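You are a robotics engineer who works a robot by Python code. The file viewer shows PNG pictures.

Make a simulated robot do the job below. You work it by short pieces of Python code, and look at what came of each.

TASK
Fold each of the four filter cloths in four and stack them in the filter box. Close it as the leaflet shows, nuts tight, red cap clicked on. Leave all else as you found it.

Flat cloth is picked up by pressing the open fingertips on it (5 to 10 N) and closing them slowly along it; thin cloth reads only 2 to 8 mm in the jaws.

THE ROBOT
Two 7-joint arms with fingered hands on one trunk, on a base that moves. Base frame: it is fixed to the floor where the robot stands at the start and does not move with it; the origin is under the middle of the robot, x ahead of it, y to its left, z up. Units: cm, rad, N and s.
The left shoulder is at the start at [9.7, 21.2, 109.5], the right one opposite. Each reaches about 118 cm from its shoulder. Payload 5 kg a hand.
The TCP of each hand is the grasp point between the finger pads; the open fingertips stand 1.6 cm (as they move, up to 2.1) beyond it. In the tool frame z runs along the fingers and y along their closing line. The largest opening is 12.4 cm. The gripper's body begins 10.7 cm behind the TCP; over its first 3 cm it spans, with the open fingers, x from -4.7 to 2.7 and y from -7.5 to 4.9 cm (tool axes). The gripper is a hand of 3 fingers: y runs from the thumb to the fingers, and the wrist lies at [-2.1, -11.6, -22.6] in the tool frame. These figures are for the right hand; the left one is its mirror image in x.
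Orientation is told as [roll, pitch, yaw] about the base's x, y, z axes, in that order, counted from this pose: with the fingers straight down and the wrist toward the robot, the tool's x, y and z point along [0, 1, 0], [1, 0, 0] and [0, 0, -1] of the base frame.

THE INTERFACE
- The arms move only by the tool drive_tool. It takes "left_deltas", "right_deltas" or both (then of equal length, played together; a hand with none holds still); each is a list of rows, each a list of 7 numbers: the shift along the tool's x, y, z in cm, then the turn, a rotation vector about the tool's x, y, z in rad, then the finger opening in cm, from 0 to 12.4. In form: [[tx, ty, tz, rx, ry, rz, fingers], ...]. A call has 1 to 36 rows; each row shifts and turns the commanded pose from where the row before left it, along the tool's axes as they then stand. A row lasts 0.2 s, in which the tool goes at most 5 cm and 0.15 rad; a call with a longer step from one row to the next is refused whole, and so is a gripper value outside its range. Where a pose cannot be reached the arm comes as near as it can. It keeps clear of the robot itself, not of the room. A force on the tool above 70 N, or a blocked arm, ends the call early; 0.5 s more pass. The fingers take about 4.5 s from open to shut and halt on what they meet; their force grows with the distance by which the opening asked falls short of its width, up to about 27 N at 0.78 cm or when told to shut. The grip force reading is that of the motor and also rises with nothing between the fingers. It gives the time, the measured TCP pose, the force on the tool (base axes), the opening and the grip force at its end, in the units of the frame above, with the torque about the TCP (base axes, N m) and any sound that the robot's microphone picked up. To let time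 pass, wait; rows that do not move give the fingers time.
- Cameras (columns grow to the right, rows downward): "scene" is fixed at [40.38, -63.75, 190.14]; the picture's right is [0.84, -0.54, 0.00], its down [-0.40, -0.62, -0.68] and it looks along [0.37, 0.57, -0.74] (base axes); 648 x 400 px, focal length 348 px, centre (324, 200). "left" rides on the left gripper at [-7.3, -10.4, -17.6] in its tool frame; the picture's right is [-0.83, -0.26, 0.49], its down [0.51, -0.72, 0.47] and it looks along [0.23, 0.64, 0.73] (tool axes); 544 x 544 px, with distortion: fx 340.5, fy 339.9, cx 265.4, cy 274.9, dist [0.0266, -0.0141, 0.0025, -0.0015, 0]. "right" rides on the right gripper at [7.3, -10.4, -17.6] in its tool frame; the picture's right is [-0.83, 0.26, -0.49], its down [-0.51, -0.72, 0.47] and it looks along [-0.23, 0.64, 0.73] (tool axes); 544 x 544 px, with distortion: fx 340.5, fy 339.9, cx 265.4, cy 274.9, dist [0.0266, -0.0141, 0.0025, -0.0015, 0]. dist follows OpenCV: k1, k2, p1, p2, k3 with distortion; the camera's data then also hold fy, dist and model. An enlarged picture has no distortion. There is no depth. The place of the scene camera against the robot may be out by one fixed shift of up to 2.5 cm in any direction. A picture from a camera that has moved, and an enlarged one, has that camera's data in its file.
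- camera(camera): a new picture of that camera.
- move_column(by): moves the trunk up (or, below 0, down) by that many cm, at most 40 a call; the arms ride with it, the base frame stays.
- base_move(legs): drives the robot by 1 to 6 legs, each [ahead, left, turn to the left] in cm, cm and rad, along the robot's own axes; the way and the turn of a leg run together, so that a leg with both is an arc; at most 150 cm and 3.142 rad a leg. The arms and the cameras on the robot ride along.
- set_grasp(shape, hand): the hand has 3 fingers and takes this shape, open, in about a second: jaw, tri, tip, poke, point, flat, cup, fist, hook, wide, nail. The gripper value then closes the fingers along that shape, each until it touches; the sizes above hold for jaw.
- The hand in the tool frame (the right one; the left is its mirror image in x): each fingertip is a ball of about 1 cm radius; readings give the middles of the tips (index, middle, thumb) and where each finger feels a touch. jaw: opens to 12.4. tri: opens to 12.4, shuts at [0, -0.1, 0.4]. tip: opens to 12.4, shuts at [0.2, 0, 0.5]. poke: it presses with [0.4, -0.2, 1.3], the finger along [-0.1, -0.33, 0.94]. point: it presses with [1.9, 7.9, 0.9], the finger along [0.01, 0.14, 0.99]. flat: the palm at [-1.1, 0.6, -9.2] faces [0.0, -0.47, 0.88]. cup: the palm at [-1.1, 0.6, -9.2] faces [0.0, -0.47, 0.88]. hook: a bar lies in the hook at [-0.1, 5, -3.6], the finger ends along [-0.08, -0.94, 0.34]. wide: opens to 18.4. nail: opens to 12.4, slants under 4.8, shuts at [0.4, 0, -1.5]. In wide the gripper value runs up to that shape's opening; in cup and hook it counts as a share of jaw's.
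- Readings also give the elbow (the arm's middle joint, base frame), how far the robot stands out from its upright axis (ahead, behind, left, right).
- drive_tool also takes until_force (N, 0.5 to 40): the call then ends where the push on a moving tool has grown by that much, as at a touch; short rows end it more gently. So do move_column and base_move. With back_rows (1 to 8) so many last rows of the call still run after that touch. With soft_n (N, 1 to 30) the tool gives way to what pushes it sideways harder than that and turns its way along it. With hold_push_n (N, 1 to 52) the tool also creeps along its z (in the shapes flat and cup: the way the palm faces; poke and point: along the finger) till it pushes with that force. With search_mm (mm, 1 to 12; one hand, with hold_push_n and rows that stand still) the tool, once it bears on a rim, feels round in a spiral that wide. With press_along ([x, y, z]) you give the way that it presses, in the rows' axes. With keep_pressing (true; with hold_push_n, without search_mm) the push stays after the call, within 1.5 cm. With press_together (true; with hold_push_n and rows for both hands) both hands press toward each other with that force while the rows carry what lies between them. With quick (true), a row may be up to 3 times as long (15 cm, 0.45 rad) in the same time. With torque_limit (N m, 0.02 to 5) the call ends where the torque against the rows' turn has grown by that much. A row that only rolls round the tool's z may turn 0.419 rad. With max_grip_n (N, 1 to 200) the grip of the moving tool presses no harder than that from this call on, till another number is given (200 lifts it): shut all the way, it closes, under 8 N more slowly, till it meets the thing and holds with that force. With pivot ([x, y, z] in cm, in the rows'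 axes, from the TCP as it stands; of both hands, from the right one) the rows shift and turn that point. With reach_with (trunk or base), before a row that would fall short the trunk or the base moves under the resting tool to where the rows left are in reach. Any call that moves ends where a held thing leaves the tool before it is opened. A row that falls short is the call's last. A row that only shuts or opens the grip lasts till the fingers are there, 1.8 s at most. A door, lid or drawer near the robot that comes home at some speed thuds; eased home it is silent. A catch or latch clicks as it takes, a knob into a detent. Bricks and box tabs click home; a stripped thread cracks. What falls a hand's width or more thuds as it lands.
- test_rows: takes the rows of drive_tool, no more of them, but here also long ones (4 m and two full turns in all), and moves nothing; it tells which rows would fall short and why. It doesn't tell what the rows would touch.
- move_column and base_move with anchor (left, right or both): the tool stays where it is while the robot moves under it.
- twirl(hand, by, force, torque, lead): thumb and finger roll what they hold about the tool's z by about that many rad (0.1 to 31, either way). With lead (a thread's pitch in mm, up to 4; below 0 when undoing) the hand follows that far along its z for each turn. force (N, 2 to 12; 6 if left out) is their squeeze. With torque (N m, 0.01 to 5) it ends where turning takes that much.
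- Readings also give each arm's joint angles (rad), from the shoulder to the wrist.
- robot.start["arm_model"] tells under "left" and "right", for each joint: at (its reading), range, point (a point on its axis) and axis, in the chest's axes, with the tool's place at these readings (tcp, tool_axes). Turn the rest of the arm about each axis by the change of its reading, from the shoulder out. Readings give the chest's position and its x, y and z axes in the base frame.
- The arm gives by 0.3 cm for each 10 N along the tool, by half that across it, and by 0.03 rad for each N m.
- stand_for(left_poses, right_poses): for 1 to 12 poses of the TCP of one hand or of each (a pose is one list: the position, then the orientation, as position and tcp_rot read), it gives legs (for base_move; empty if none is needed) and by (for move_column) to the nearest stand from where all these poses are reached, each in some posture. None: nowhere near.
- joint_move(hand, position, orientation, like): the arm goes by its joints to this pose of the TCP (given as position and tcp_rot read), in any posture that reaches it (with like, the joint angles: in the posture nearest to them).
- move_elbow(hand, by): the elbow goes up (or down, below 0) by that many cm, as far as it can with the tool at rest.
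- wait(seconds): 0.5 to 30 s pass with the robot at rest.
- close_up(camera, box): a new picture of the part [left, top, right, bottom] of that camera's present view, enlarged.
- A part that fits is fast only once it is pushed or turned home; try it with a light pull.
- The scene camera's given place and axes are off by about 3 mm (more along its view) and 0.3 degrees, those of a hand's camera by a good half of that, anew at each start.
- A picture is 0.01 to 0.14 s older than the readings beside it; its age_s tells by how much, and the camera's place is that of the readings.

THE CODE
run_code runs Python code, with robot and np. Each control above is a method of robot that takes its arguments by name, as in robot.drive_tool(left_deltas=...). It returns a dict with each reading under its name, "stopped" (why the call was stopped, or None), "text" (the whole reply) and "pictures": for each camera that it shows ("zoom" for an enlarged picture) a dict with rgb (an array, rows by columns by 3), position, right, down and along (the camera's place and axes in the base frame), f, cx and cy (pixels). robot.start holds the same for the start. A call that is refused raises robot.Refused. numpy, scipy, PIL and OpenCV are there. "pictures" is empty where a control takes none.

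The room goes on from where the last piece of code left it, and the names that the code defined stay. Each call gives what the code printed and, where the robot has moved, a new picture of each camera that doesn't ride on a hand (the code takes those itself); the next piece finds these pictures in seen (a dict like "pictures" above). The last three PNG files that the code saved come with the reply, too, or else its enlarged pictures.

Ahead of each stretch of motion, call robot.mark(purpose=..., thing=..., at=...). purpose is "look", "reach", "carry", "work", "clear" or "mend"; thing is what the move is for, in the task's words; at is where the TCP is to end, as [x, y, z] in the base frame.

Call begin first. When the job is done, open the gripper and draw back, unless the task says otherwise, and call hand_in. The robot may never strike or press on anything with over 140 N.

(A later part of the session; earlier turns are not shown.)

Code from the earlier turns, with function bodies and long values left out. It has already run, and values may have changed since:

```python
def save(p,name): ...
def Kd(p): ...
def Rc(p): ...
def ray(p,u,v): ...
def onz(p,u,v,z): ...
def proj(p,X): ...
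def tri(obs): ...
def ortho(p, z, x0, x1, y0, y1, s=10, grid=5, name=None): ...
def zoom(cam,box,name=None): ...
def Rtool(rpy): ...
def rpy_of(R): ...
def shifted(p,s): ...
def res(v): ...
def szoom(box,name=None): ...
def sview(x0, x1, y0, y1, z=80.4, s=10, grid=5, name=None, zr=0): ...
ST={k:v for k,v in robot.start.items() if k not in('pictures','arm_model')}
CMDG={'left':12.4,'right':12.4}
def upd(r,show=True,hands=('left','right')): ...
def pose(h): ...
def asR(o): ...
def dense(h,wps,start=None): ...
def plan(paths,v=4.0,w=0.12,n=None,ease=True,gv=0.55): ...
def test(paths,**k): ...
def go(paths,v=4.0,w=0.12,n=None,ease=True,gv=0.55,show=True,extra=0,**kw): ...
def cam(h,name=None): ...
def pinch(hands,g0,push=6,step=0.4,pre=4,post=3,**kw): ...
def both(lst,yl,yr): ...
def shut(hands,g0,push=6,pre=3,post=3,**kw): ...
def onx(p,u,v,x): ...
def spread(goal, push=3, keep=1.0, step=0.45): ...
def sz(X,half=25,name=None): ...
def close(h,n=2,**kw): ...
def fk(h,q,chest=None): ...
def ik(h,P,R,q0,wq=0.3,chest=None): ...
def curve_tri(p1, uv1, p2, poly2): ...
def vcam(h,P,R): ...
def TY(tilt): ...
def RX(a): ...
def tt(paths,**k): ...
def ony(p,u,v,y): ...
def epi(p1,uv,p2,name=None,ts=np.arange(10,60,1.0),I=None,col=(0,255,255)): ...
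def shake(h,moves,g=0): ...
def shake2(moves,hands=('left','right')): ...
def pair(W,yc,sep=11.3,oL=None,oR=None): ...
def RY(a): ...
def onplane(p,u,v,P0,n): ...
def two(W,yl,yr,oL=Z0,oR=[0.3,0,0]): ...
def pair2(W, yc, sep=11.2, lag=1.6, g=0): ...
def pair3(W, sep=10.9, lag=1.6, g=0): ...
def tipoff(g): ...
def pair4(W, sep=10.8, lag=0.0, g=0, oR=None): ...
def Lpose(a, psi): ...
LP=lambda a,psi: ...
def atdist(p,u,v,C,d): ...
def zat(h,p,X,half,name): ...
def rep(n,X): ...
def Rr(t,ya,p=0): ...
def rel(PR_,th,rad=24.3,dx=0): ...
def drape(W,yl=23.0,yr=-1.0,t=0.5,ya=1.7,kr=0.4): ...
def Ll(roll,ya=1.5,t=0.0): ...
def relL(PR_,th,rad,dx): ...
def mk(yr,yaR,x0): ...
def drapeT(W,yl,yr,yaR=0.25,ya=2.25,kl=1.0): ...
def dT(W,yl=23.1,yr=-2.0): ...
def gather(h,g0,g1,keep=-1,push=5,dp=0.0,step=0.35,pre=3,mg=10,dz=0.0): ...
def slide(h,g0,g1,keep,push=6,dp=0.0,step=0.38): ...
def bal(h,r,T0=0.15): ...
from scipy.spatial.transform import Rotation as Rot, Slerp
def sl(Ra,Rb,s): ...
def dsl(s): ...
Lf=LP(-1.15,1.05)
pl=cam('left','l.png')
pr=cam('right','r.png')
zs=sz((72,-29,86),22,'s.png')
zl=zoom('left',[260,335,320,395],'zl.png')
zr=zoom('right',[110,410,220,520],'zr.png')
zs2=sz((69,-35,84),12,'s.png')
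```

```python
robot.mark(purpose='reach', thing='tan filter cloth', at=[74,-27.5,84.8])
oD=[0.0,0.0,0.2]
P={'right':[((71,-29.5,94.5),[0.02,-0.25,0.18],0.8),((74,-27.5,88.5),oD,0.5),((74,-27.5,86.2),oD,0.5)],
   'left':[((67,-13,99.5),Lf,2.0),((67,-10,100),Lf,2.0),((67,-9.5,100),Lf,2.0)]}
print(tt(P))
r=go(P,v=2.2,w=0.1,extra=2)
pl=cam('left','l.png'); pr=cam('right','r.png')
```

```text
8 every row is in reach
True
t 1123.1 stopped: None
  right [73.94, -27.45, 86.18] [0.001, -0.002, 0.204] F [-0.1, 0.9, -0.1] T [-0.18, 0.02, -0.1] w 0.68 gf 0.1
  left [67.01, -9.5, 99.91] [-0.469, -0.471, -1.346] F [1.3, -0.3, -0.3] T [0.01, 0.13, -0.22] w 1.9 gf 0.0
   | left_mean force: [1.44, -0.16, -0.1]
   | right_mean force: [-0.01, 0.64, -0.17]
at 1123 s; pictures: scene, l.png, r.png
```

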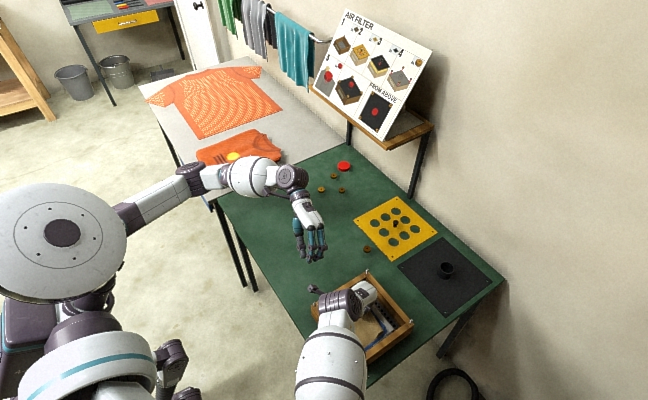

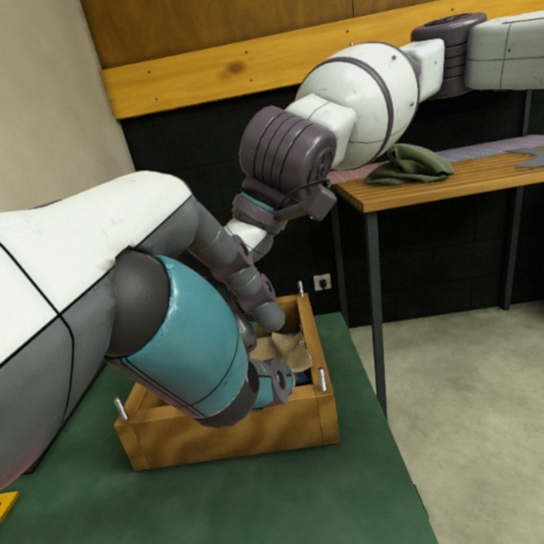

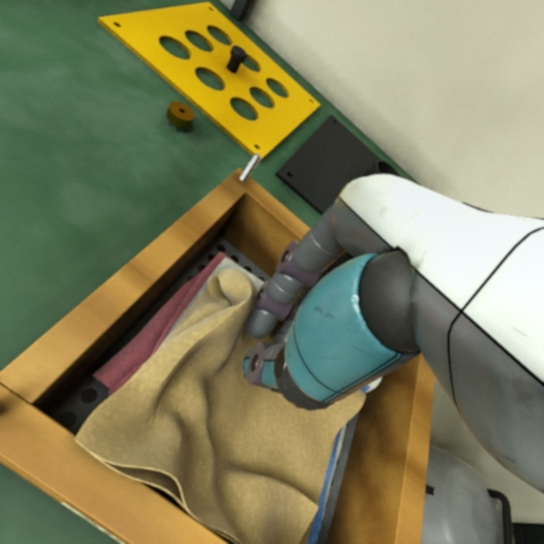

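```python
robot.mark(purpose='work', thing='tan filter cloth', at=[76,-27.5,84.6])
r=robot.drive_tool(right_deltas=[[0,0,0.25,0,0,0,0.5]]*10, until_force=1.5)
upd(r,True,('right',))
r=robot.wait(seconds=0.5); upd(r,True,('right',))
pr=cam('right','r.png')
```

```text
t 1125.4 stopped: None
  right [73.92, -27.41, 83.73] [0.001, -0.002, 0.204] F [0.0, 0.5, 0.6] T [-0.11, 0.05, -0.07] w 0.68 gf 0.0
t 1126.0 stopped: None
  right [73.91, -27.41, 83.74] [0.001, -0.003, 0.204] F [-0.2, 0.5, 0.8] T [-0.11, 0.02, -0.07] w 0.61 gf 0.1
   | left_mean force: [1.45, -0.23, -0.12]
   | right_mean force: [0.01, 0.53, 0.61]
at 1126 s; pictures: scene, r.png
```

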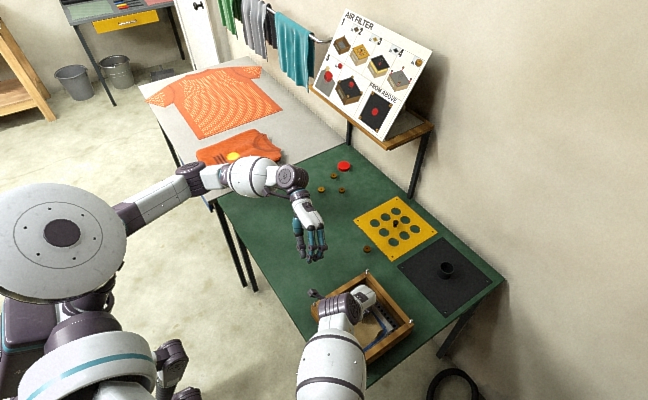

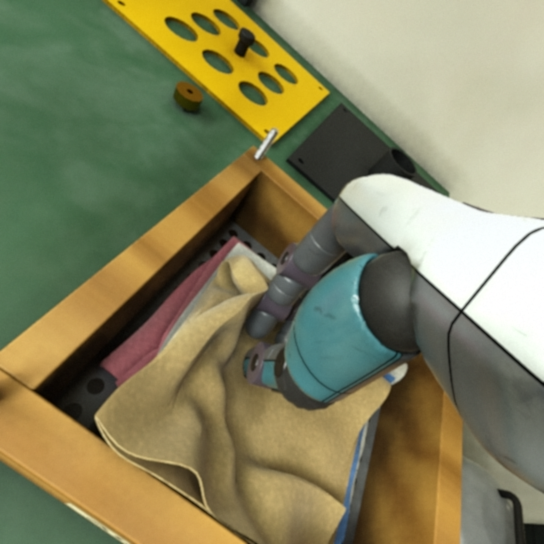

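```python
P={'right':[((75.7,-27.45,83.7),oD,0.5)]}
r=go(P,v=0.45,w=0.1,extra=2)
pr=cam('right','r.png')
zs=sz((73,-29,85),22,'s.png')
```

```text
t 1127.9 stopped: None
  right [75.74, -27.48, 83.71] [0.001, -0.003, 0.204] F [-0.3, 0.3, 0.6] T [-0.08, 0.07, -0.05] w 0.57 gf 0.0
   | left_mean force: [1.46, -0.11, -0.09]
   | right_mean force: [-0.32, 0.31, 0.47]
at 1128 s; pictures: scene, r.png, s.png
```

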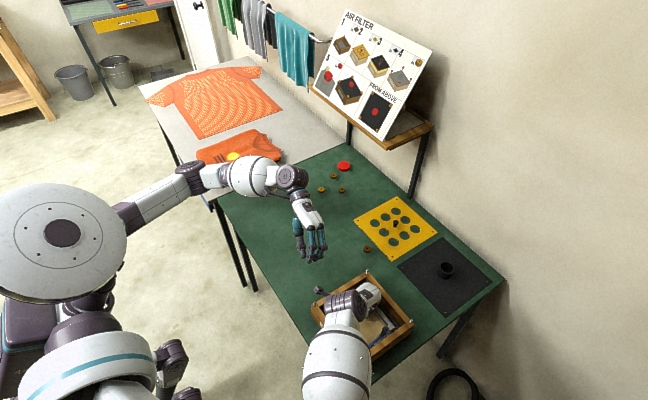

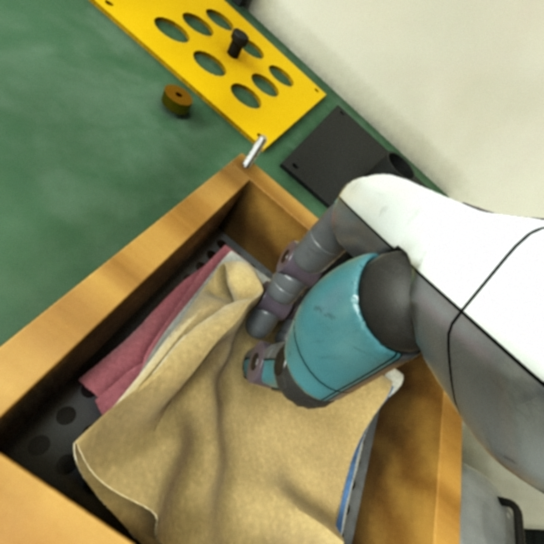

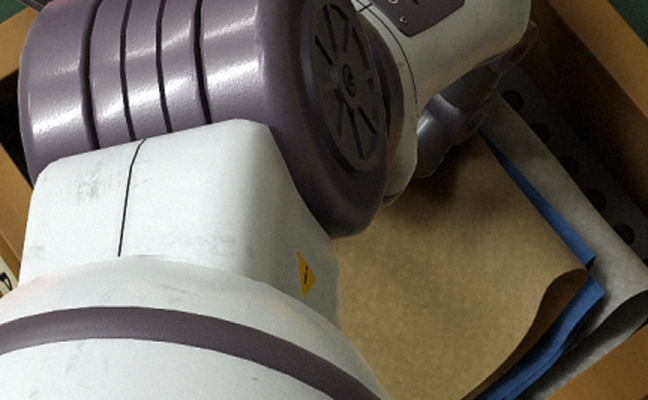

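```python
zr=zoom('right',[205,10,275,80],'zr.png')
zs=sz((109.2,-5,82),7,'s.png')
print(proj(pr,np.array([109.2,-5,80.7])))
lf=zoom('scene',[305,5,440,140],'leaf.png')
```

```text
[[231.14  53.15]]
at 1128 s; pictures: zr.png, s.png, leaf.png
```

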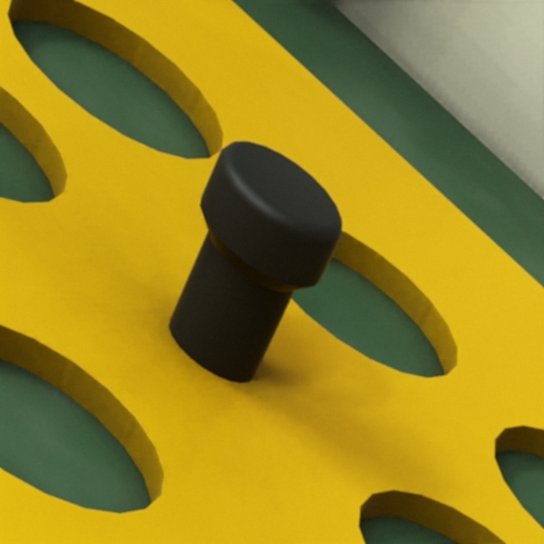

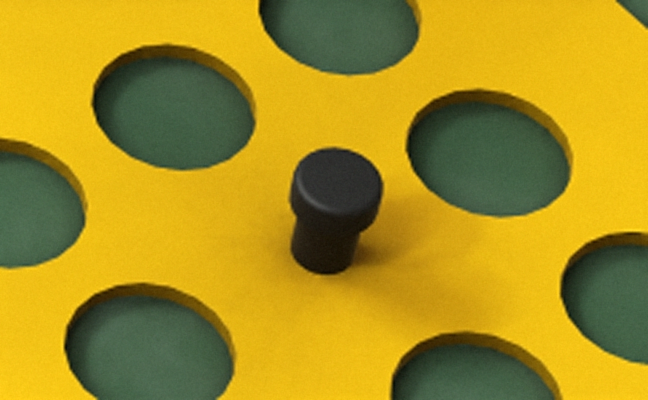

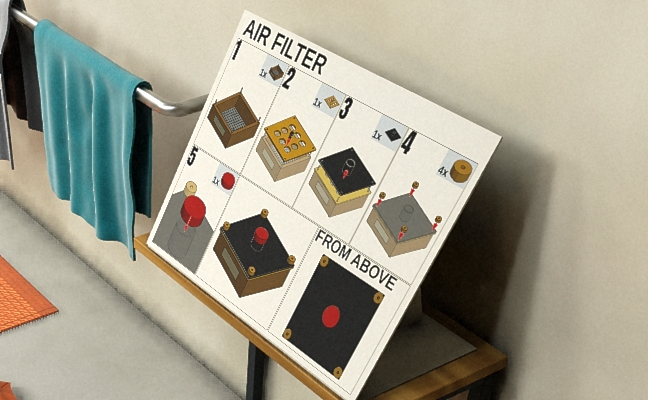

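```python
top,res=tri([(zr,280,191),(zs,337,180)]); print('top',top,res)
foot,res=tri([(zr,214,347),(zs,325,247)]); print('foot',foot,res)
for p,X,px in ((zs,top,92),(zs,foot,66)):
    d=np.dot(X-np.array(p['position']),np.array(p['along'])); print('dia',px*d/p['f'])
print(np.round(ST.get('chest',0),2) if isinstance(ST,dict) and 'chest' in ST else list(ST.keys()) if isinstance(ST,dict) else type(ST))
print([k for k in r.keys()])
```

```text
top [109.21  -5.08  83.27] [0.11, 0.11]
foot [109.29  -5.12  80.65] [0.09, 0.09]
dia 2.2488810145808222
dia 1.636283803434239
['stopped', 'text', 'time', 'left_position', 'left_tcp_rot', 'left_force', 'left_wrist_torque', 'left_grip_width', 'left_grasp_force', 'left_shape', 'left_fingertips', 'left_joint angles', 'left_elbow', 'right_position', 'right_tcp_rot', 'right_force', 'right_wrist_torque', 'right_grip_width', 'right_grasp_force', 'right_shape', 'right_fingertips', 'right_joint angles', 'right_elbow', 'trunk travel left (down, up)', 'robot x, y, heading', 'stands out', 'chest position', 'chest axes', "left joints allow a turn about the tool's z of", "right joints allow a turn about the tool's z of", 'right_touch', 'stopped in row 8 (left hand)', 'left_mean force', 'right_mean force', 'stopped in row 12 (right hand)', 'left_touch', 'stopped in row 4 (right hand)', 'stopped in row 21 (right hand)', 'stopped in row 6 (right hand)', 'stopped in row 3 (left hand)', 'stopped in row 1 (right hand)', 'stopped in row 2 (right hand)', 'left hand out of reach, approached as far as the arm can', 'right hand out of reach, approached as far as the arm can', 'stopped in row 7 (right hand)', 'stopped in row 5 (right hand)', 'stopped in row 3 (right hand)', 'stopped in row 6 (left hand)', 'stopped in row 19 (left hand)']
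['stopped', 'text', 'time', 'left_position', 'left_tcp_rot', 'left_force', 'left_mean force', 'left_wrist_torque', 'left_grip_width', 'left_grasp_force', 'left_shape', 'left_fingertips', 'left_joint angles', 'left_elbow', 'right_position', 'right_tcp_rot', 'right_force', 'right_mean force', 'right_wrist_torque', 'right_grip_width', 'right_grasp_force', 'right_shape', 'right_fingertips', 'right_joint angles', 'right_elbow', "right joints allow a turn about the tool's z of", 'trunk travel left (down, up)', 'robot x, y, heading', 'stands out', 'chest position', 'chest axes', 'pictures']
at 1128 s; pictures: none, as the robot has not moved
```

```python
KN=np.array([109.25,-5.1,82.2]); oK=[0,0,-0.1]; RK=Rtool(oK)
TK=KN-0.35*RK[:,0]-0.2*RK[:,1]
print(TK)
P={'right':[((75.7,-27.45,87),oD,0.5),((75.0,-30,94),oD,0.8),((72,-42,98),[0,0,0.45],1.5),((70,-53,98),[0,0,0.65],2.0)],
   'left':[((68,-9.2,100),Lf,2.2),((78,-7,97),[-0.3,-0.25,-0.9],3.0),((95,-5.5,90),[-0.05,-0.05,-0.35],4.0),(TK+np.array([-1.5,0,4.5]),oK,4.4)]}
print(tt(P))
print(tt({'left':[(TK,oK,4),((94,-9,94),oK,0),((73.6,-29.5,92.7),oK,0),((73.6,-29.5,89),oK,0)]}))
```

```text
[109.02  -5.43  82.2 ]
16 every row is in reach
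True
40 left hand would fall short: row 32, 33, 34, 35, 36 (row 32: the arm would meet the other arm; short by 4.2 cm and 0.0 rad; the last pose is in reach with the trunk moved by 10.0 cm; with reach_with the robot looks for a place from which the rows are in reach)
False
at 1128 s; pictures: scene
```

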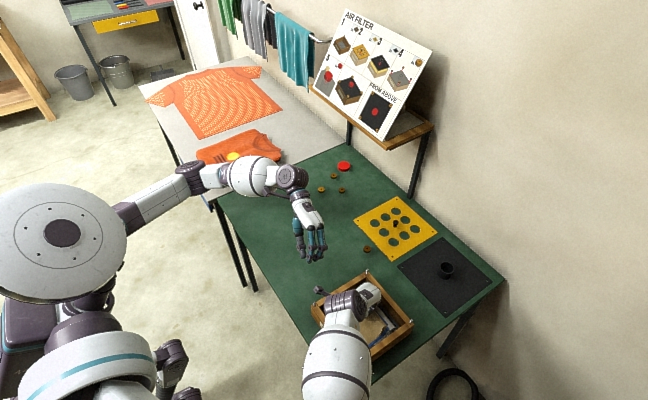

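```python
robot.mark(purpose='clear', thing='tan filter cloth', at=[70,-53,98])
P={'right':[((75.7,-27.45,87),oD,0.5),((74.5,-31,94),oD,0.8),((72.5,-39,97.5),[0,0,0.4],1.5)],
   'left':[((68,-9.2,100),Lf,2.2),((74,-7.5,98),[-0.35,-0.3,-1.05],2.6),((82,-6.5,95),[-0.22,-0.2,-0.75],3.2)]}
print(tt(P))
r=go(P,v=2.6,w=0.1)
pr=cam('right','r.png')
zr=zoom('right',[0,170,340,510],'zr.png')
zs=sz((73,-29,85),22,'s.png')
```

```text
9 every row is in reach
True
t 1130.8 stopped: None
  right [72.55, -39.01, 97.44] [0.0, 0.005, 0.398] F [0.5, 0.2, -0.4] T [-0.07, 0.1, -0.01] w 1.52 gf 0.1
  left [82.0, -6.39, 94.95] [-0.226, -0.199, -0.743] F [1.5, -0.3, 0.0] T [0.06, 0.19, -0.15] w 3.0 gf 0.0
at 1131 s; pictures: scene, r.png, zr.png, s.png
```

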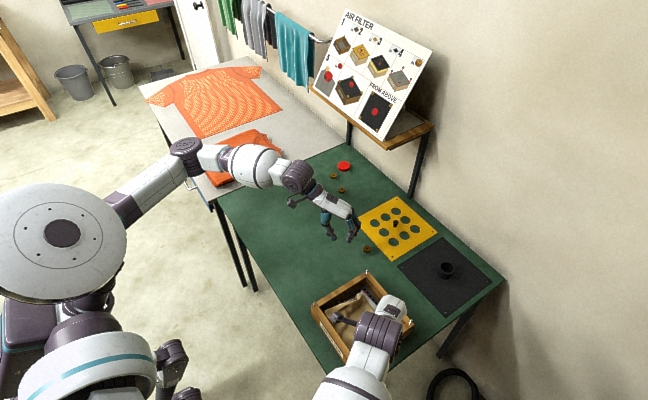

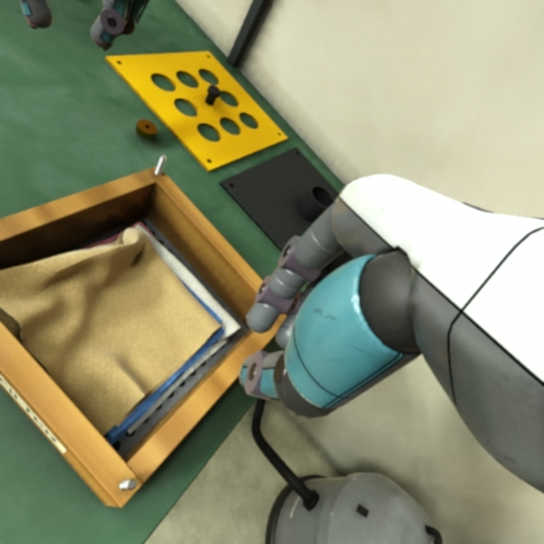

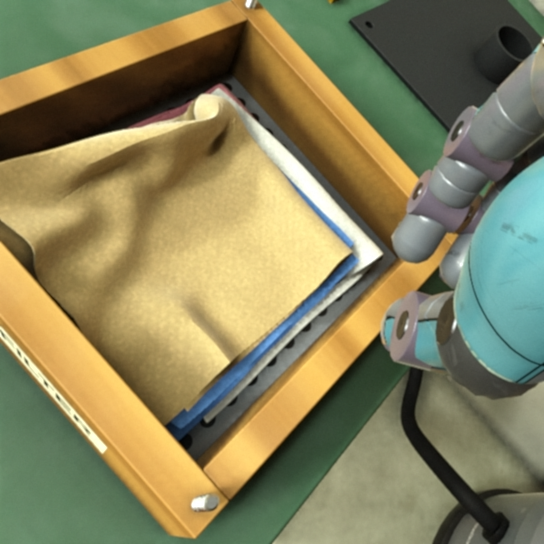

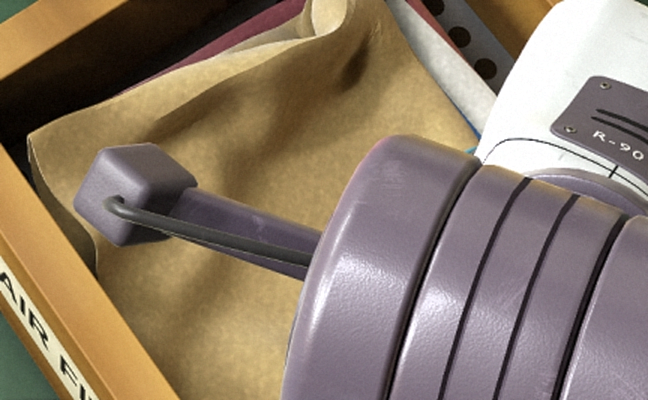

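```python
print([onz(zs,30,133,z) for z in (86.5,87.3,88)])
robot.mark(purpose='reach', thing='yellow perforated plate', at=list(TK))
P={'right':[((71,-47,98),[0,0,0.55],1.8),((70,-53,98),[0,0,0.65],2.0)],
   'left':[((96,-5.6,89.5),[-0.05,-0.05,-0.3],4.0),(TK+np.array([-1.0,0,4.3]),oK,4.4)]}
print(tt(P))
r=go(P,v=3.2,w=0.12)
pl=cam('left','l.png'); pr=cam('right','r.png')
zs=sz((73,-29,87),24,'s.png')
```

```text
[array([ 65.33, -21.97,  86.5 ]), array([ 65.12, -22.28,  87.3 ]), array([ 64.94, -22.56,  88.  ])]
9 every row is in reach
True
t 1133.8 stopped: None
  right [69.98, -52.96, 98.01] [0.004, -0.003, 0.646] F [0.0, 0.4, -0.3] T [-0.09, 0.03, -0.04] w 2.05 gf 0.0
  left [108.0, -5.52, 86.54] [0.005, -0.003, -0.106] F [1.6, -0.5, -0.2] T [0.08, 0.24, 0.0] w 4.14 gf 0.1
at 1134 s; pictures: scene, l.png, r.png, s.png
```

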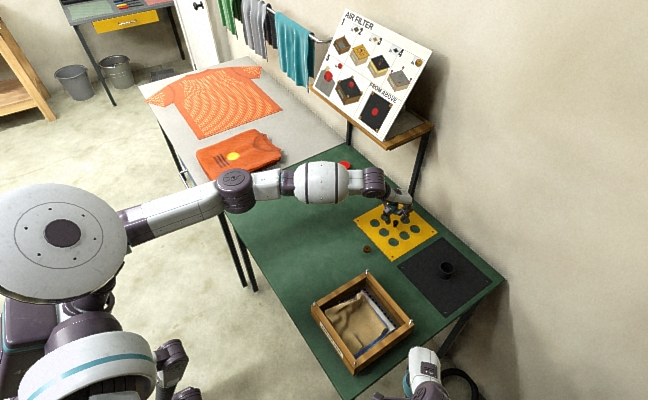

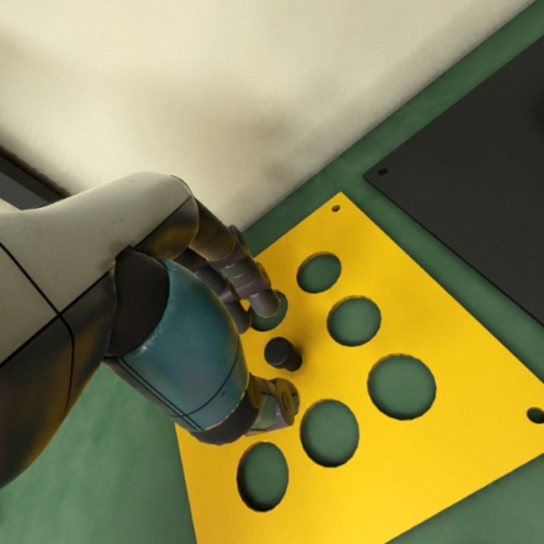

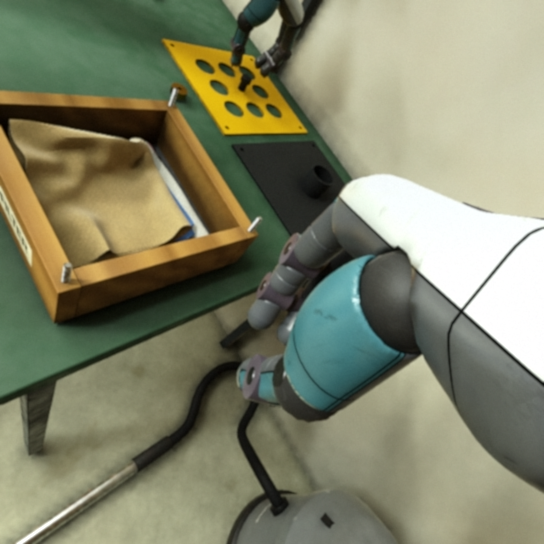

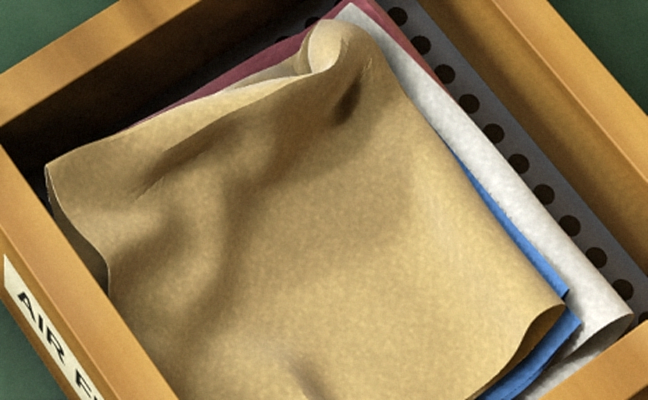

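```python
from PIL import Image, ImageDraw
ST0=[(63.1,-19.4),(83.8,-19.0),(63.4,-40.1),(84.2,-39.6)]
def tile(ps,name,marks=None,cols=2,size=400):
    ims=[]
    for i,p in enumerate(ps):
        im=Image.fromarray(np.asarray(p['rgb']).astype('uint8'))
        w,h=im.size; s=min(w,h); x0=(w-s)//2; y0=(h-s)//2
        if marks and marks[i] is not None:
            d=ImageDraw.Draw(im)
            for (u,v) in marks[i]:
                d.line([u-6,v,u+6,v],fill=(255,0,0)); d.line([u,v-6,u,v+6],fill=(255,0,0))
        ims.append(im.crop((x0,y0,x0+s,y0+s)))
    s=ims[0].size[0]; rows=(len(ims)+cols-1)//cols
    out=Image.new('RGB',(s*cols,s*rows))
    for i,im in enumerate(ims): out.paste(im,((i%cols)*s,(i//cols)*s))
    out.save(name)
ZS=[sz((x,y,88.8),4.5) for x,y in ST0]
tile(ZS,'s.png')
ZR=[zat('right',pr,(x,y,88.8),22,None) for x,y in ST0[1:]]
tile(ZR,'zr.png',cols=3)
zl=zat('left',pl,(109.25,-5.1,82.5),45,'zl.png')
print([(p['rgb'].shape,round(p['f'])) for p in ZS+ZR])
```

```text
[((400, 648, 3), 5570), ((400, 648, 3), 5570), ((400, 648, 3), 5570), ((400, 648, 3), 5570), ((544, 544, 3), 4218), ((544, 544, 3), 4234), ((544, 544, 3), 4202)]
at 1134 s; pictures: s.png, zr.png, zl.png
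```

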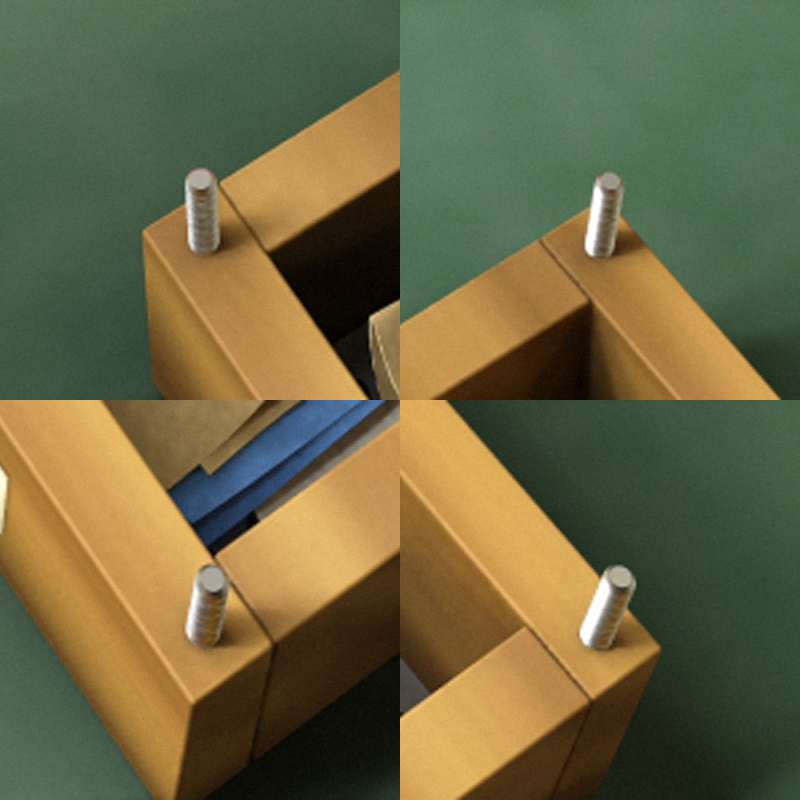

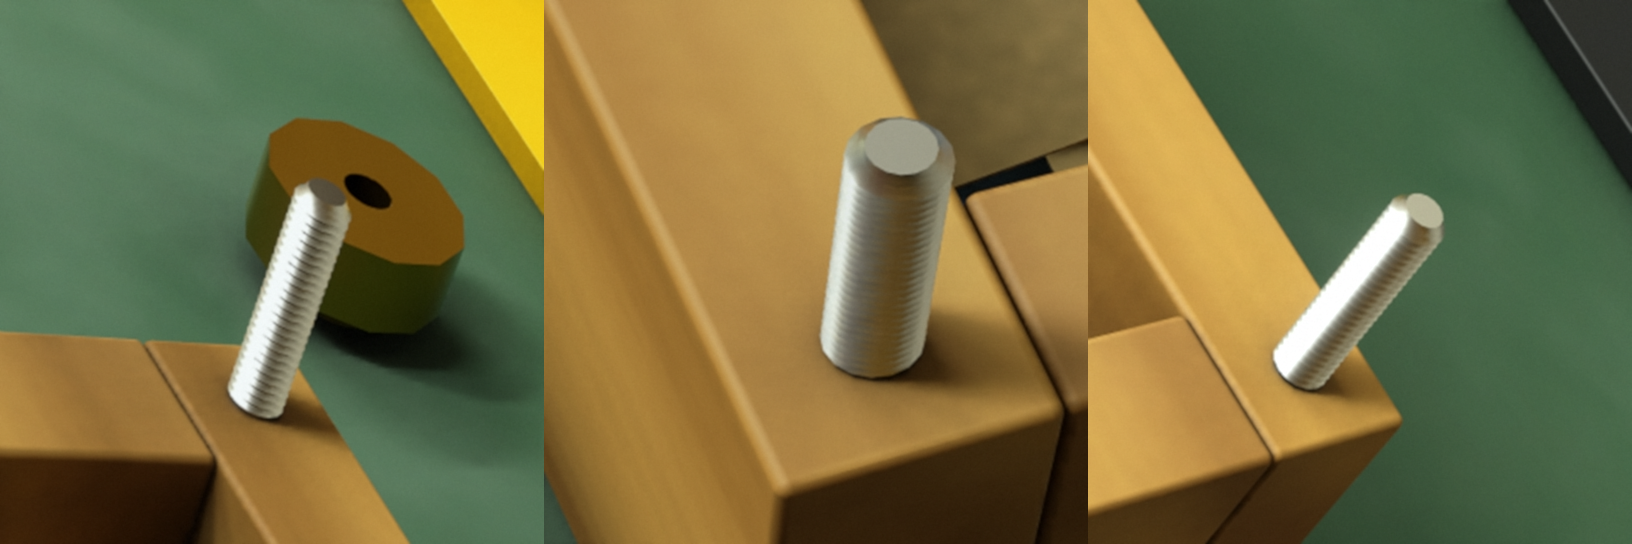

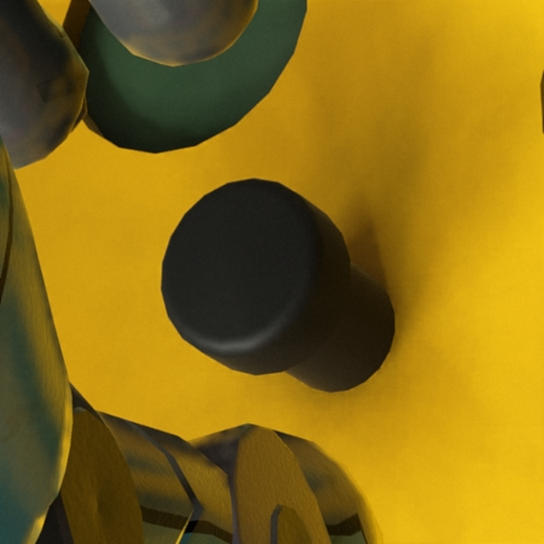

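```python
S_top=[(325,179),(333,181),(336,179),(344,176)]
S_base=[(327,243),(324,247),(327,235),(320,238)]
R_top=[(326,192),(357,148),(336,211)]; R_base=[(257,402),(330,345),(211,370)]
for i in (1,2,3):
    print(i,'top',tri([(ZS[i],*S_top[i]),(ZR[i-1],*R_top[i-1])]),'base',tri([(ZS[i],*S_base[i]),(ZR[i-1],*R_base[i-1])]))
for i in range(4):
    b=onz(ZS[i],*S_base[i],87.3)
    # height of the top: nearest point of the ray to the vertical through the base
    best=min(np.arange(89,91,0.02),key=lambda z:np.linalg.norm(onz(ZS[i],*S_top[i],z)[:2]-b[:2]))
    print(i,b,round(best,2),onz(ZS[i],*S_top[i],best))
for i in range(3):
    b=onz(ZR[i],*R_base[i],87.3)
    best=min(np.arange(89,91,0.02),key=lambda z:np.linalg.norm(onz(ZR[i],*R_top[i],z)[:2]-b[:2]))
    print('R',i+1,b,round(best,2),onz(ZR[i],*R_top[i],best))
X=onz(ZR[1],*R_top[1],89.9); print('stud dia',110*np.dot(X-np.array(ZR[1]['position']),ZR[1]['along'])/ZR[1]['f'])
print('knob L',onz(zl,238,267,83.27),onz(zl,334,325,80.7))
```

```text
1 top (array([ 84.03, -18.86,  89.73]), [0.14, 0.14]) base (array([ 84.04, -18.89,  87.18]), [0.13, 0.13])
2 top (array([ 63.72, -39.91,  89.85]), [0.17, 0.17]) base (array([ 63.65, -40.03,  87.46]), [0.19, 0.19])
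3 top (array([ 84.28, -39.56,  89.86]), [0.05, 0.05]) base (array([ 84.22, -39.63,  87.35]), [0.03, 0.03])
0 [ 63.12 -19.29  87.3 ] 89.98 [ 63.13 -19.3   89.98]
1 [ 83.87 -18.88  87.3 ] 89.86 [ 83.84 -18.84  89.86]
2 [ 63.49 -40.01  87.3 ] 90.14 [ 63.47 -39.98  90.14]
3 [ 84.23 -39.59  87.3 ] 89.98 [ 84.21 -39.55  89.98]
R 1 [ 84.06 -19.09  87.3 ] 89.86 [ 84.04 -19.07  89.86]
R 2 [ 63.88 -39.92  87.3 ] 89.9 [ 63.88 -39.92  89.9 ]
R 3 [ 84.29 -39.63  87.3 ] 89.88 [ 84.29 -39.62  89.88]
stud dia 0.6739650207907776
knob L [109.22  -4.98  83.27] [109.26  -5.01  80.7 ]
at 1134 s; pictures: none, as the robot has not moved
```

```python
STUD=np.array([[63.12,-19.29],[83.86,-18.87],[63.49,-40.0],[84.22,-39.58]])
KN=np.array([109.24,-5.02,82.25]); TK=KN-0.35*RK[:,0]-0.2*RK[:,1]
P={'left':[(TK+np.array([-0.1,0,2.0]),oK,3.8),(TK,oK,3.0)]}
r=go(P,v=1.2,w=0.1,extra=1)
r=close('left',2,max_grip_n=16)
pl=cam('left'); zl=zat('left',pl,(109.25,-5.1,82.3),55,'zl.png')
zs=sz((109.2,-5,82),9,'s.png')
```

```text
t 1136.3 stopped: None
  left [109.04, -5.33, 82.24] [0.002, 0.0, -0.098] F [1.3, -0.4, 0.1] T [0.06, 0.21, -0.01] w 2.89 gf 0.0
t 1138.7 stopped: None
  left [108.93, -5.33, 82.25] [0.002, 0.0, -0.098] F [1.3, -0.1, -0.1] T [0.02, 0.18, -0.04] w 0.53 gf 13.1
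   | left_mean force: [1.26, -0.2, 0.07]
   | left_touch: [[-0.43, 0.99, -0.15], [0.99, 0.74, 0.41], [0.22, -0.8, -0.16]]
   | right_mean force: [0.08, 0.43, -0.46]
   tips [[-0.92, 1.1, 0.52], [1.6, 1.17, 0.52], [-0.01, -1.4, 0.23]]
at 1139 s; pictures: scene, zl.png, s.png
```

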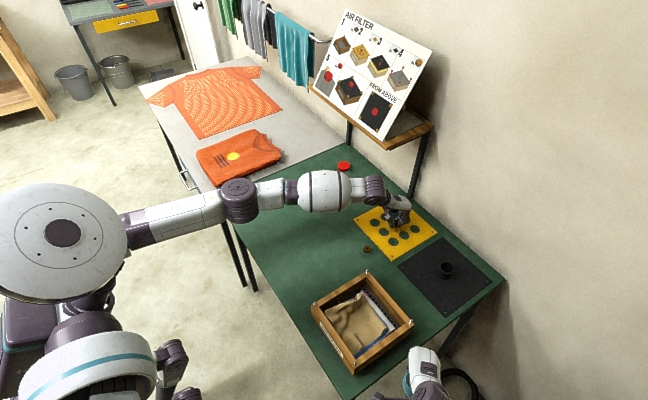

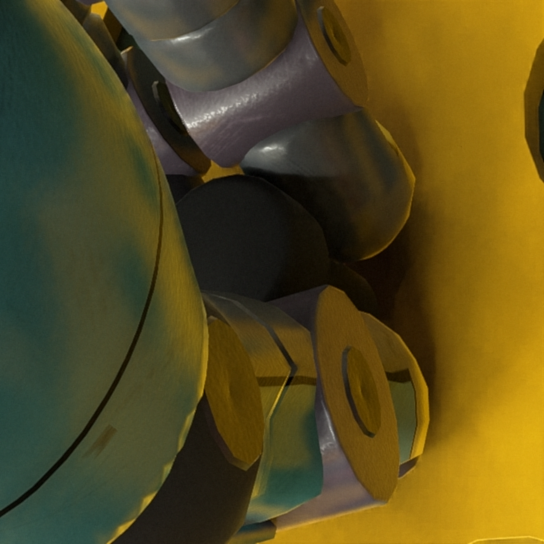

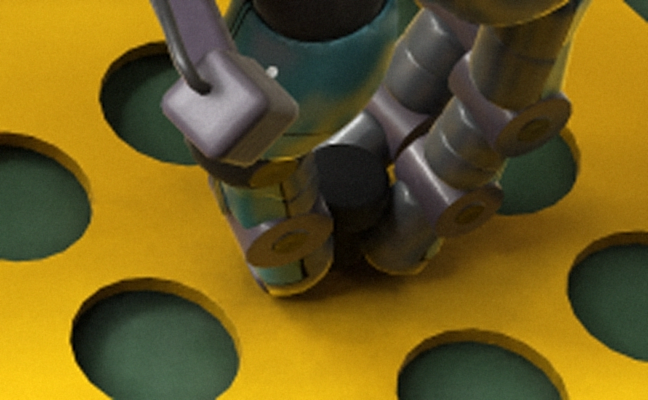

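```python
CMDG['left']=0
robot.mark(purpose='carry', thing='yellow perforated plate', at=[73.45,-29.75,89.0])
P={'left':[((108.9,-5.33,83.5),oK,0),((108.0,-5.33,85.3),oK,0),((102,-5.6,89),oK,0),((94,-9,94),oK,0),((83,-20,94.2),oK,0),((73.6,-29.6,93.0),oK,0)]}
print(tt(P))
r=go({'left':P['left'][:2]},v=1.0,w=0.1,extra=2)
pl=cam('left','l.png'); pr=cam('right')
zs=sz((108,-5,83),26,'s.png')
```

```text
14 every row is in reach
True
t 1141.0 stopped: None
  left [108.07, -5.29, 85.23] [0.0, 0.002, -0.098] F [1.5, -0.2, -2.8] T [0.02, 0.22, -0.02] w 0.53 gf 16.2
   | left_mean force: [1.22, -0.45, -3.03]
   | left_touch: [[-0.39, 0.99, -0.01], [0.92, 0.84, 0.23], [0.16, -0.94, -0.01]]
   | right_mean force: [0.13, 0.49, -0.57]
at 1141 s; pictures: scene, l.png, s.png
```

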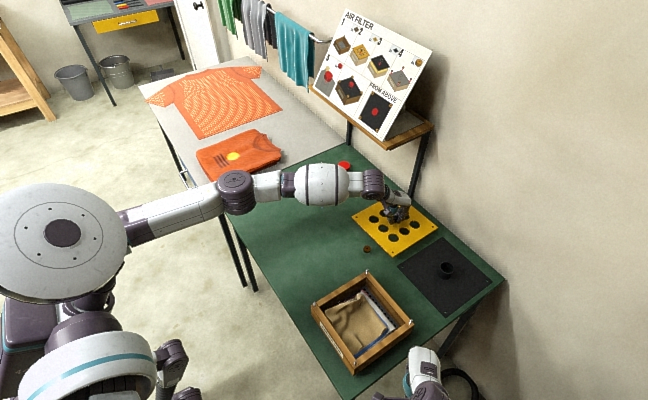

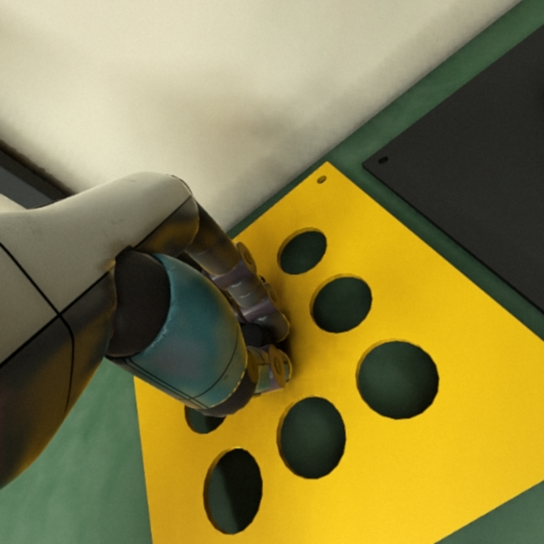

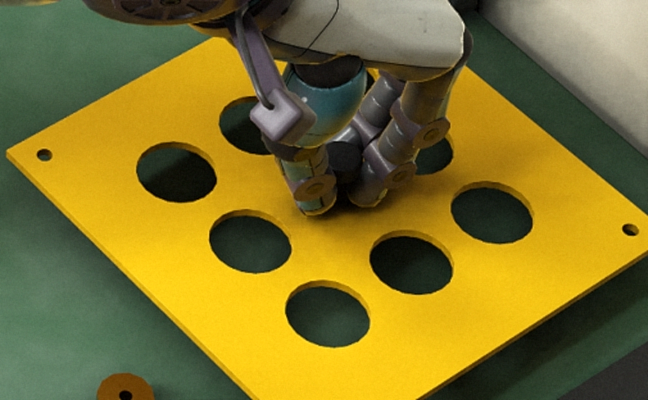

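```python
P2={'left':[((102,-5.6,89),oK,0),((94,-9,94),oK,0),((83,-20,94.4),oK,0),((73.45,-29.75,93.0),oK,0)]}
r=go(P2,v=2.6,w=0.1,extra=3)
pl=cam('left','l.png'); pr=cam('right','r.png')
ZP=[sz((x,y,91.0),4.5) for x,y in STUD]
tile(ZP,'s.png')
```

```text
t 1145.6 stopped: None
  left [73.47, -29.76, 93.13] [0.004, 0.002, -0.098] F [1.5, 0.1, -2.8] T [-0.02, 0.22, -0.04] w 0.53 gf 16.0
   | left_mean force: [1.35, -0.27, -2.96]
   | left_touch: [[-0.36, 0.9, -0.03], [1.0, 0.71, 0.31], [0.06, -0.9, -0.02]]
   | right_mean force: [0.09, 0.61, 0.0]
at 1146 s; pictures: scene, l.png, r.png, s.png
```

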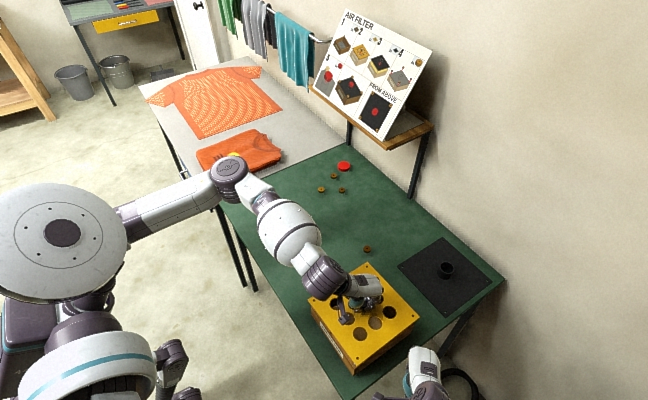

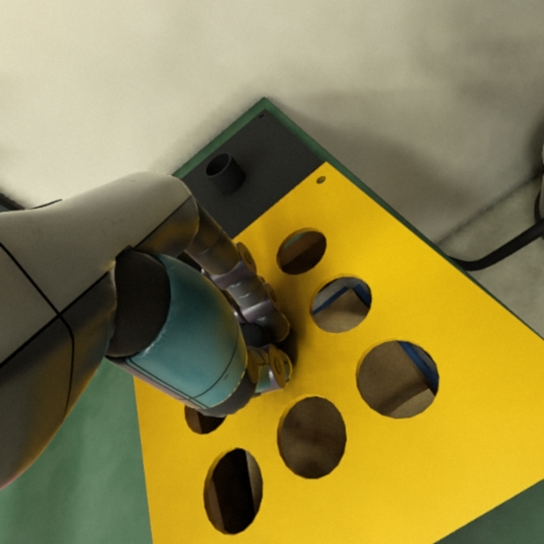

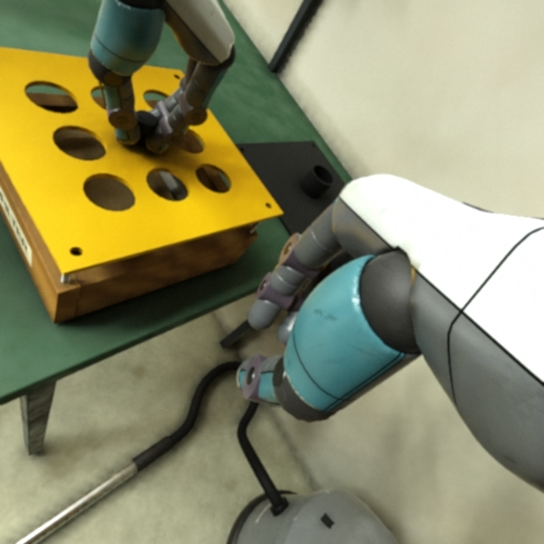

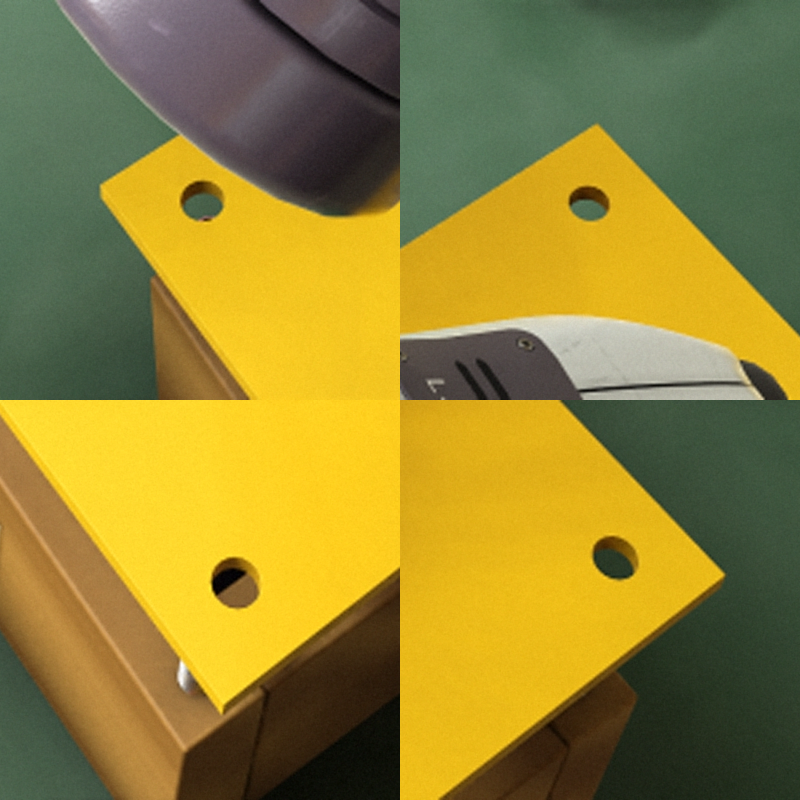

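```python
import cv2
from scipy import ndimage as ndi
def hole(p,u,v,rad,ch=0,frac=0.8,bright=False):
    im=np.asarray(p['rgb']).astype(float)[:,:,ch]
    im=ndi.gaussian_filter(im,1.2)
    yy,xx=np.mgrid[:im.shape[0],:im.shape[1]]
    d=np.hypot(xx-u,yy-v)
    bg=np.median(im[(d>rad*1.25)&(d<rad*1.5)])
    m=(im<bg*frac)&(d<rad*1.4)
    lab,n=ndi.label(m); sizes=ndi.sum(m,lab,range(1,n+1)); k=1+int(np.argmax(sizes))
    cs,_=cv2.findContours((lab==k).astype('uint8'),cv2.RETR_EXTERNAL,cv2.CHAIN_APPROX_NONE)
    hull=cv2.convexHull(max(cs,key=len))
    mm=np.zeros(im.shape,'uint8'); cv2.fillPoly(mm,[hull],1)
    cy,cx=ndi.center_of_mass(mm)
    return cx,cy,np.sqrt(mm.sum()/np.pi)
HS=[hole(p,u+124,v,24,frac=0.88) for p,(u,v) in zip(ZP,[(202,200),(189,203),(235,182),(215,157)])]
print(np.round(HS,1))
ZPR=[zat('right',pr,(x,y,91.4),22,None) for x,y in STUD[1:]]
tile(ZPR,'zr.png',cols=3)
for i in range(4):
    print(i,[np.round(onz(ZP[i],*HS[i][:2],z)[:2]-STUD[i],2) for z in (91.3,91.6)])
```

```text
[[325.7 200.5  22.5]
 [312.5 203.   20.3]
 [358.8 182.6  26.3]
 [338.6 157.8  23.7]]
0 [array([-0.14, -0.05]), array([-0.22, -0.18])]
1 [array([-0.28,  0.32]), array([-0.42,  0.18])]
2 [array([0.55, 0.05]), array([ 0.47, -0.02])]
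3 [array([0.53, 0.48]), array([0.39, 0.41])]
at 1146 s; pictures: zr.png
```

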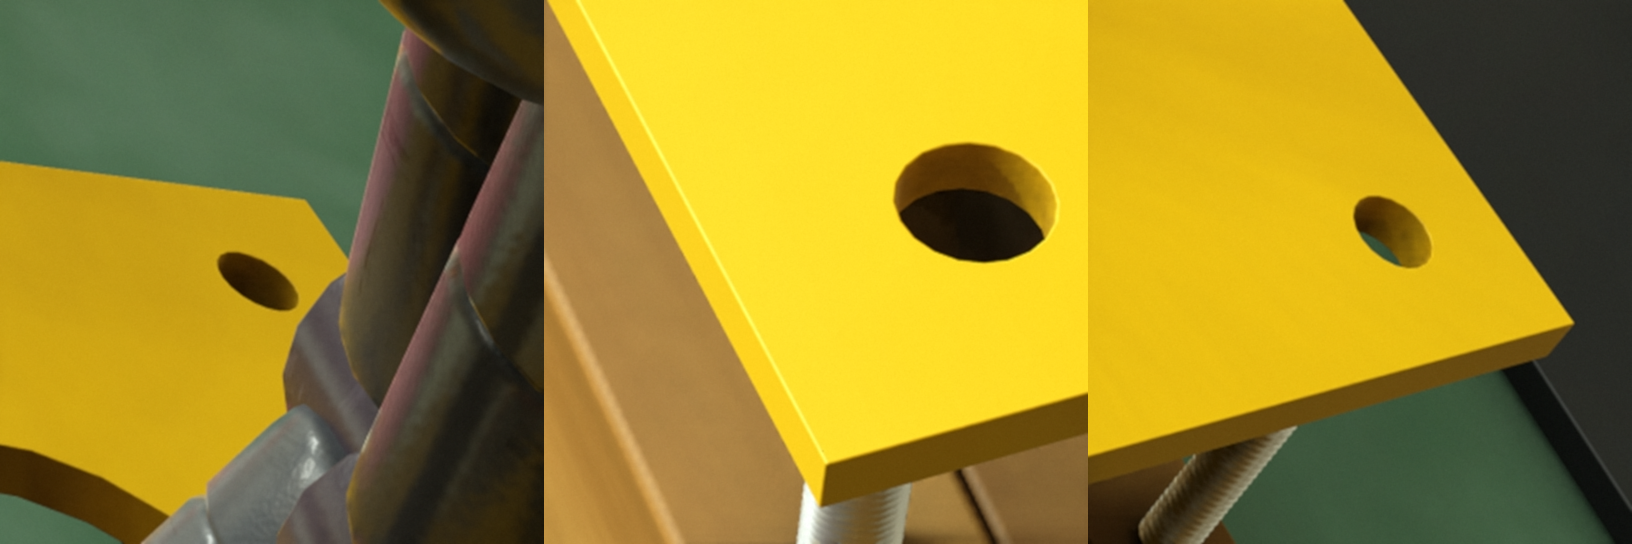

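```python
from scipy.optimize import least_squares
ZT=89.9
SC=STUD.mean(0)
biasR={i:np.append(STUD[i]-onz(ZR[i-1],*R_top[i-1],ZT)[:2],0) for i in (1,2,3)}
biasS={i:np.append(STUD[i]-onz(ZS[i],*S_top[i],ZT)[:2],0) for i in range(4)}
print(biasR,biasS)
def raydir(p,u,v):
    a=onz(p,u,v,0.0); o=np.array(p['position'],float); d=a-o; return o,d/np.linalg.norm(d)
def fitplate(obs,z0):
    # obs: list of (stud index, picture, u, v, bias)
    rays=[]
    for i,p,u,v,b in obs:
        o,d=raydir(p,u,v); rays.append((i,o+b,d))
    def pts(q):
        Rm=Rot.from_rotvec(q[3:6]).as_matrix()
        return (np.c_[STUD-SC,np.zeros(4)]@Rm.T)+np.array([SC[0]+q[0],SC[1]+q[1],q[2]])
    def res(q):
        X=pts(q); out=[]
        for i,o,d in rays:
            e=X[i]-o; out+=list(e-d*(e@d))
        return out
    s=least_squares(res,[0,0,z0,0,0,0])
    print('shift',np.round(s.x[:2],3),'z',round(s.x[2],2),'rot',np.round(s.x[3:],4),'rms',round(np.sqrt(np.mean(s.fun**2)),3))
    print(np.round(pts(s.x)-np.c_[STUD,np.zeros(4)],2))
    return s.x
obs=[(i,ZP[i],HS[i][0],HS[i][1],biasS[i]) for i in range(4)]
q=fitplate(obs,91.4)
obs+=[(i,ZPR[i-1],*uv,biasR[i]) for i,uv in zip((1,2,3),[(258,281),(432,202),(305,232)])]
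q=fitplate(obs,91.4)
```

```text
{1: array([-0.13,  0.26,  0.  ]), 2: array([-0.39, -0.08,  0.  ]), 3: array([-0.05,  0.05,  0.  ])} {0: array([-0.03, -0.03,  0.  ]), 1: array([ 0.04, -0.01,  0.  ]), 2: array([-0.04, -0.07,  0.  ]), 3: array([-0.02, -0.05,  0.  ])}
shift [-0.    0.03] z 91.77 rot [-0.02  0.02  0.03] rms 0.005
[[-0.26 -0.25 91.7 ]
 [-0.28  0.28 91.36]
 [ 0.27 -0.22 92.19]
 [ 0.25  0.3  91.85]]
shift [0.04 0.04] z 91.68 rot [-0.02  0.02  0.03] rms 0.012
[[-0.22 -0.23 91.62]
 [-0.24  0.3  91.29]
 [ 0.31 -0.21 92.08]
 [ 0.29  0.32 91.75]]
at 1146 s; pictures: none, as the robot has not moved
```

```python
np.set_printoptions(precision=3,suppress=True)
print(q)
def correct(h,q,ztop):
    p,R=pose(h); c=np.array([SC[0]+q[0],SC[1]+q[1],q[2]])
    Ri=Rot.from_rotvec(-q[3:6]).as_matrix()
    return np.array([SC[0],SC[1],ztop])+Ri@(p-c), Ri@R
Tn,Rn=correct('left',q,90.7); print(Tn,rpy_of(Rn))
r=go({'left':[(Tn,Rn,0)]},v=0.4,w=0.02,extra=2)
def look_plate(z,ch=0,frac=0.88):
    global ZP,ZPR,HS,pr
    pr=cam('right')
    ZP=[sz((x,y,z),4.5) for x,y in STUD]
    ZPR=[zat('right',pr,(x,y,z),22,None) for x,y in STUD[1:]]
    tile(ZP,'s.png'); tile(ZPR,'zr.png',cols=3)
look_plate(90.7)
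```

```text
[ 0.036  0.045 91.685 -0.023  0.016  0.026]
[ 73.402 -29.831  92.133] [ 0.028 -0.011 -0.124]
t 1147.1 stopped: None
  left [73.4, -29.87, 92.16] [0.017, -0.012, -0.122] F [1.4, -0.3, -2.6] T [0.04, 0.24, -0.01] w 0.53 gf 16.2
   | left_mean force: [1.26, -0.18, -2.54]
   | left_touch: [[-0.35, 0.92, -0.04], [0.94, 0.84, 0.35], [0.02, -0.84, 0.01]]
   | right_mean force: [0.08, 0.61, 0.01]
at 1147 s; pictures: scene, s.png, zr.png
```

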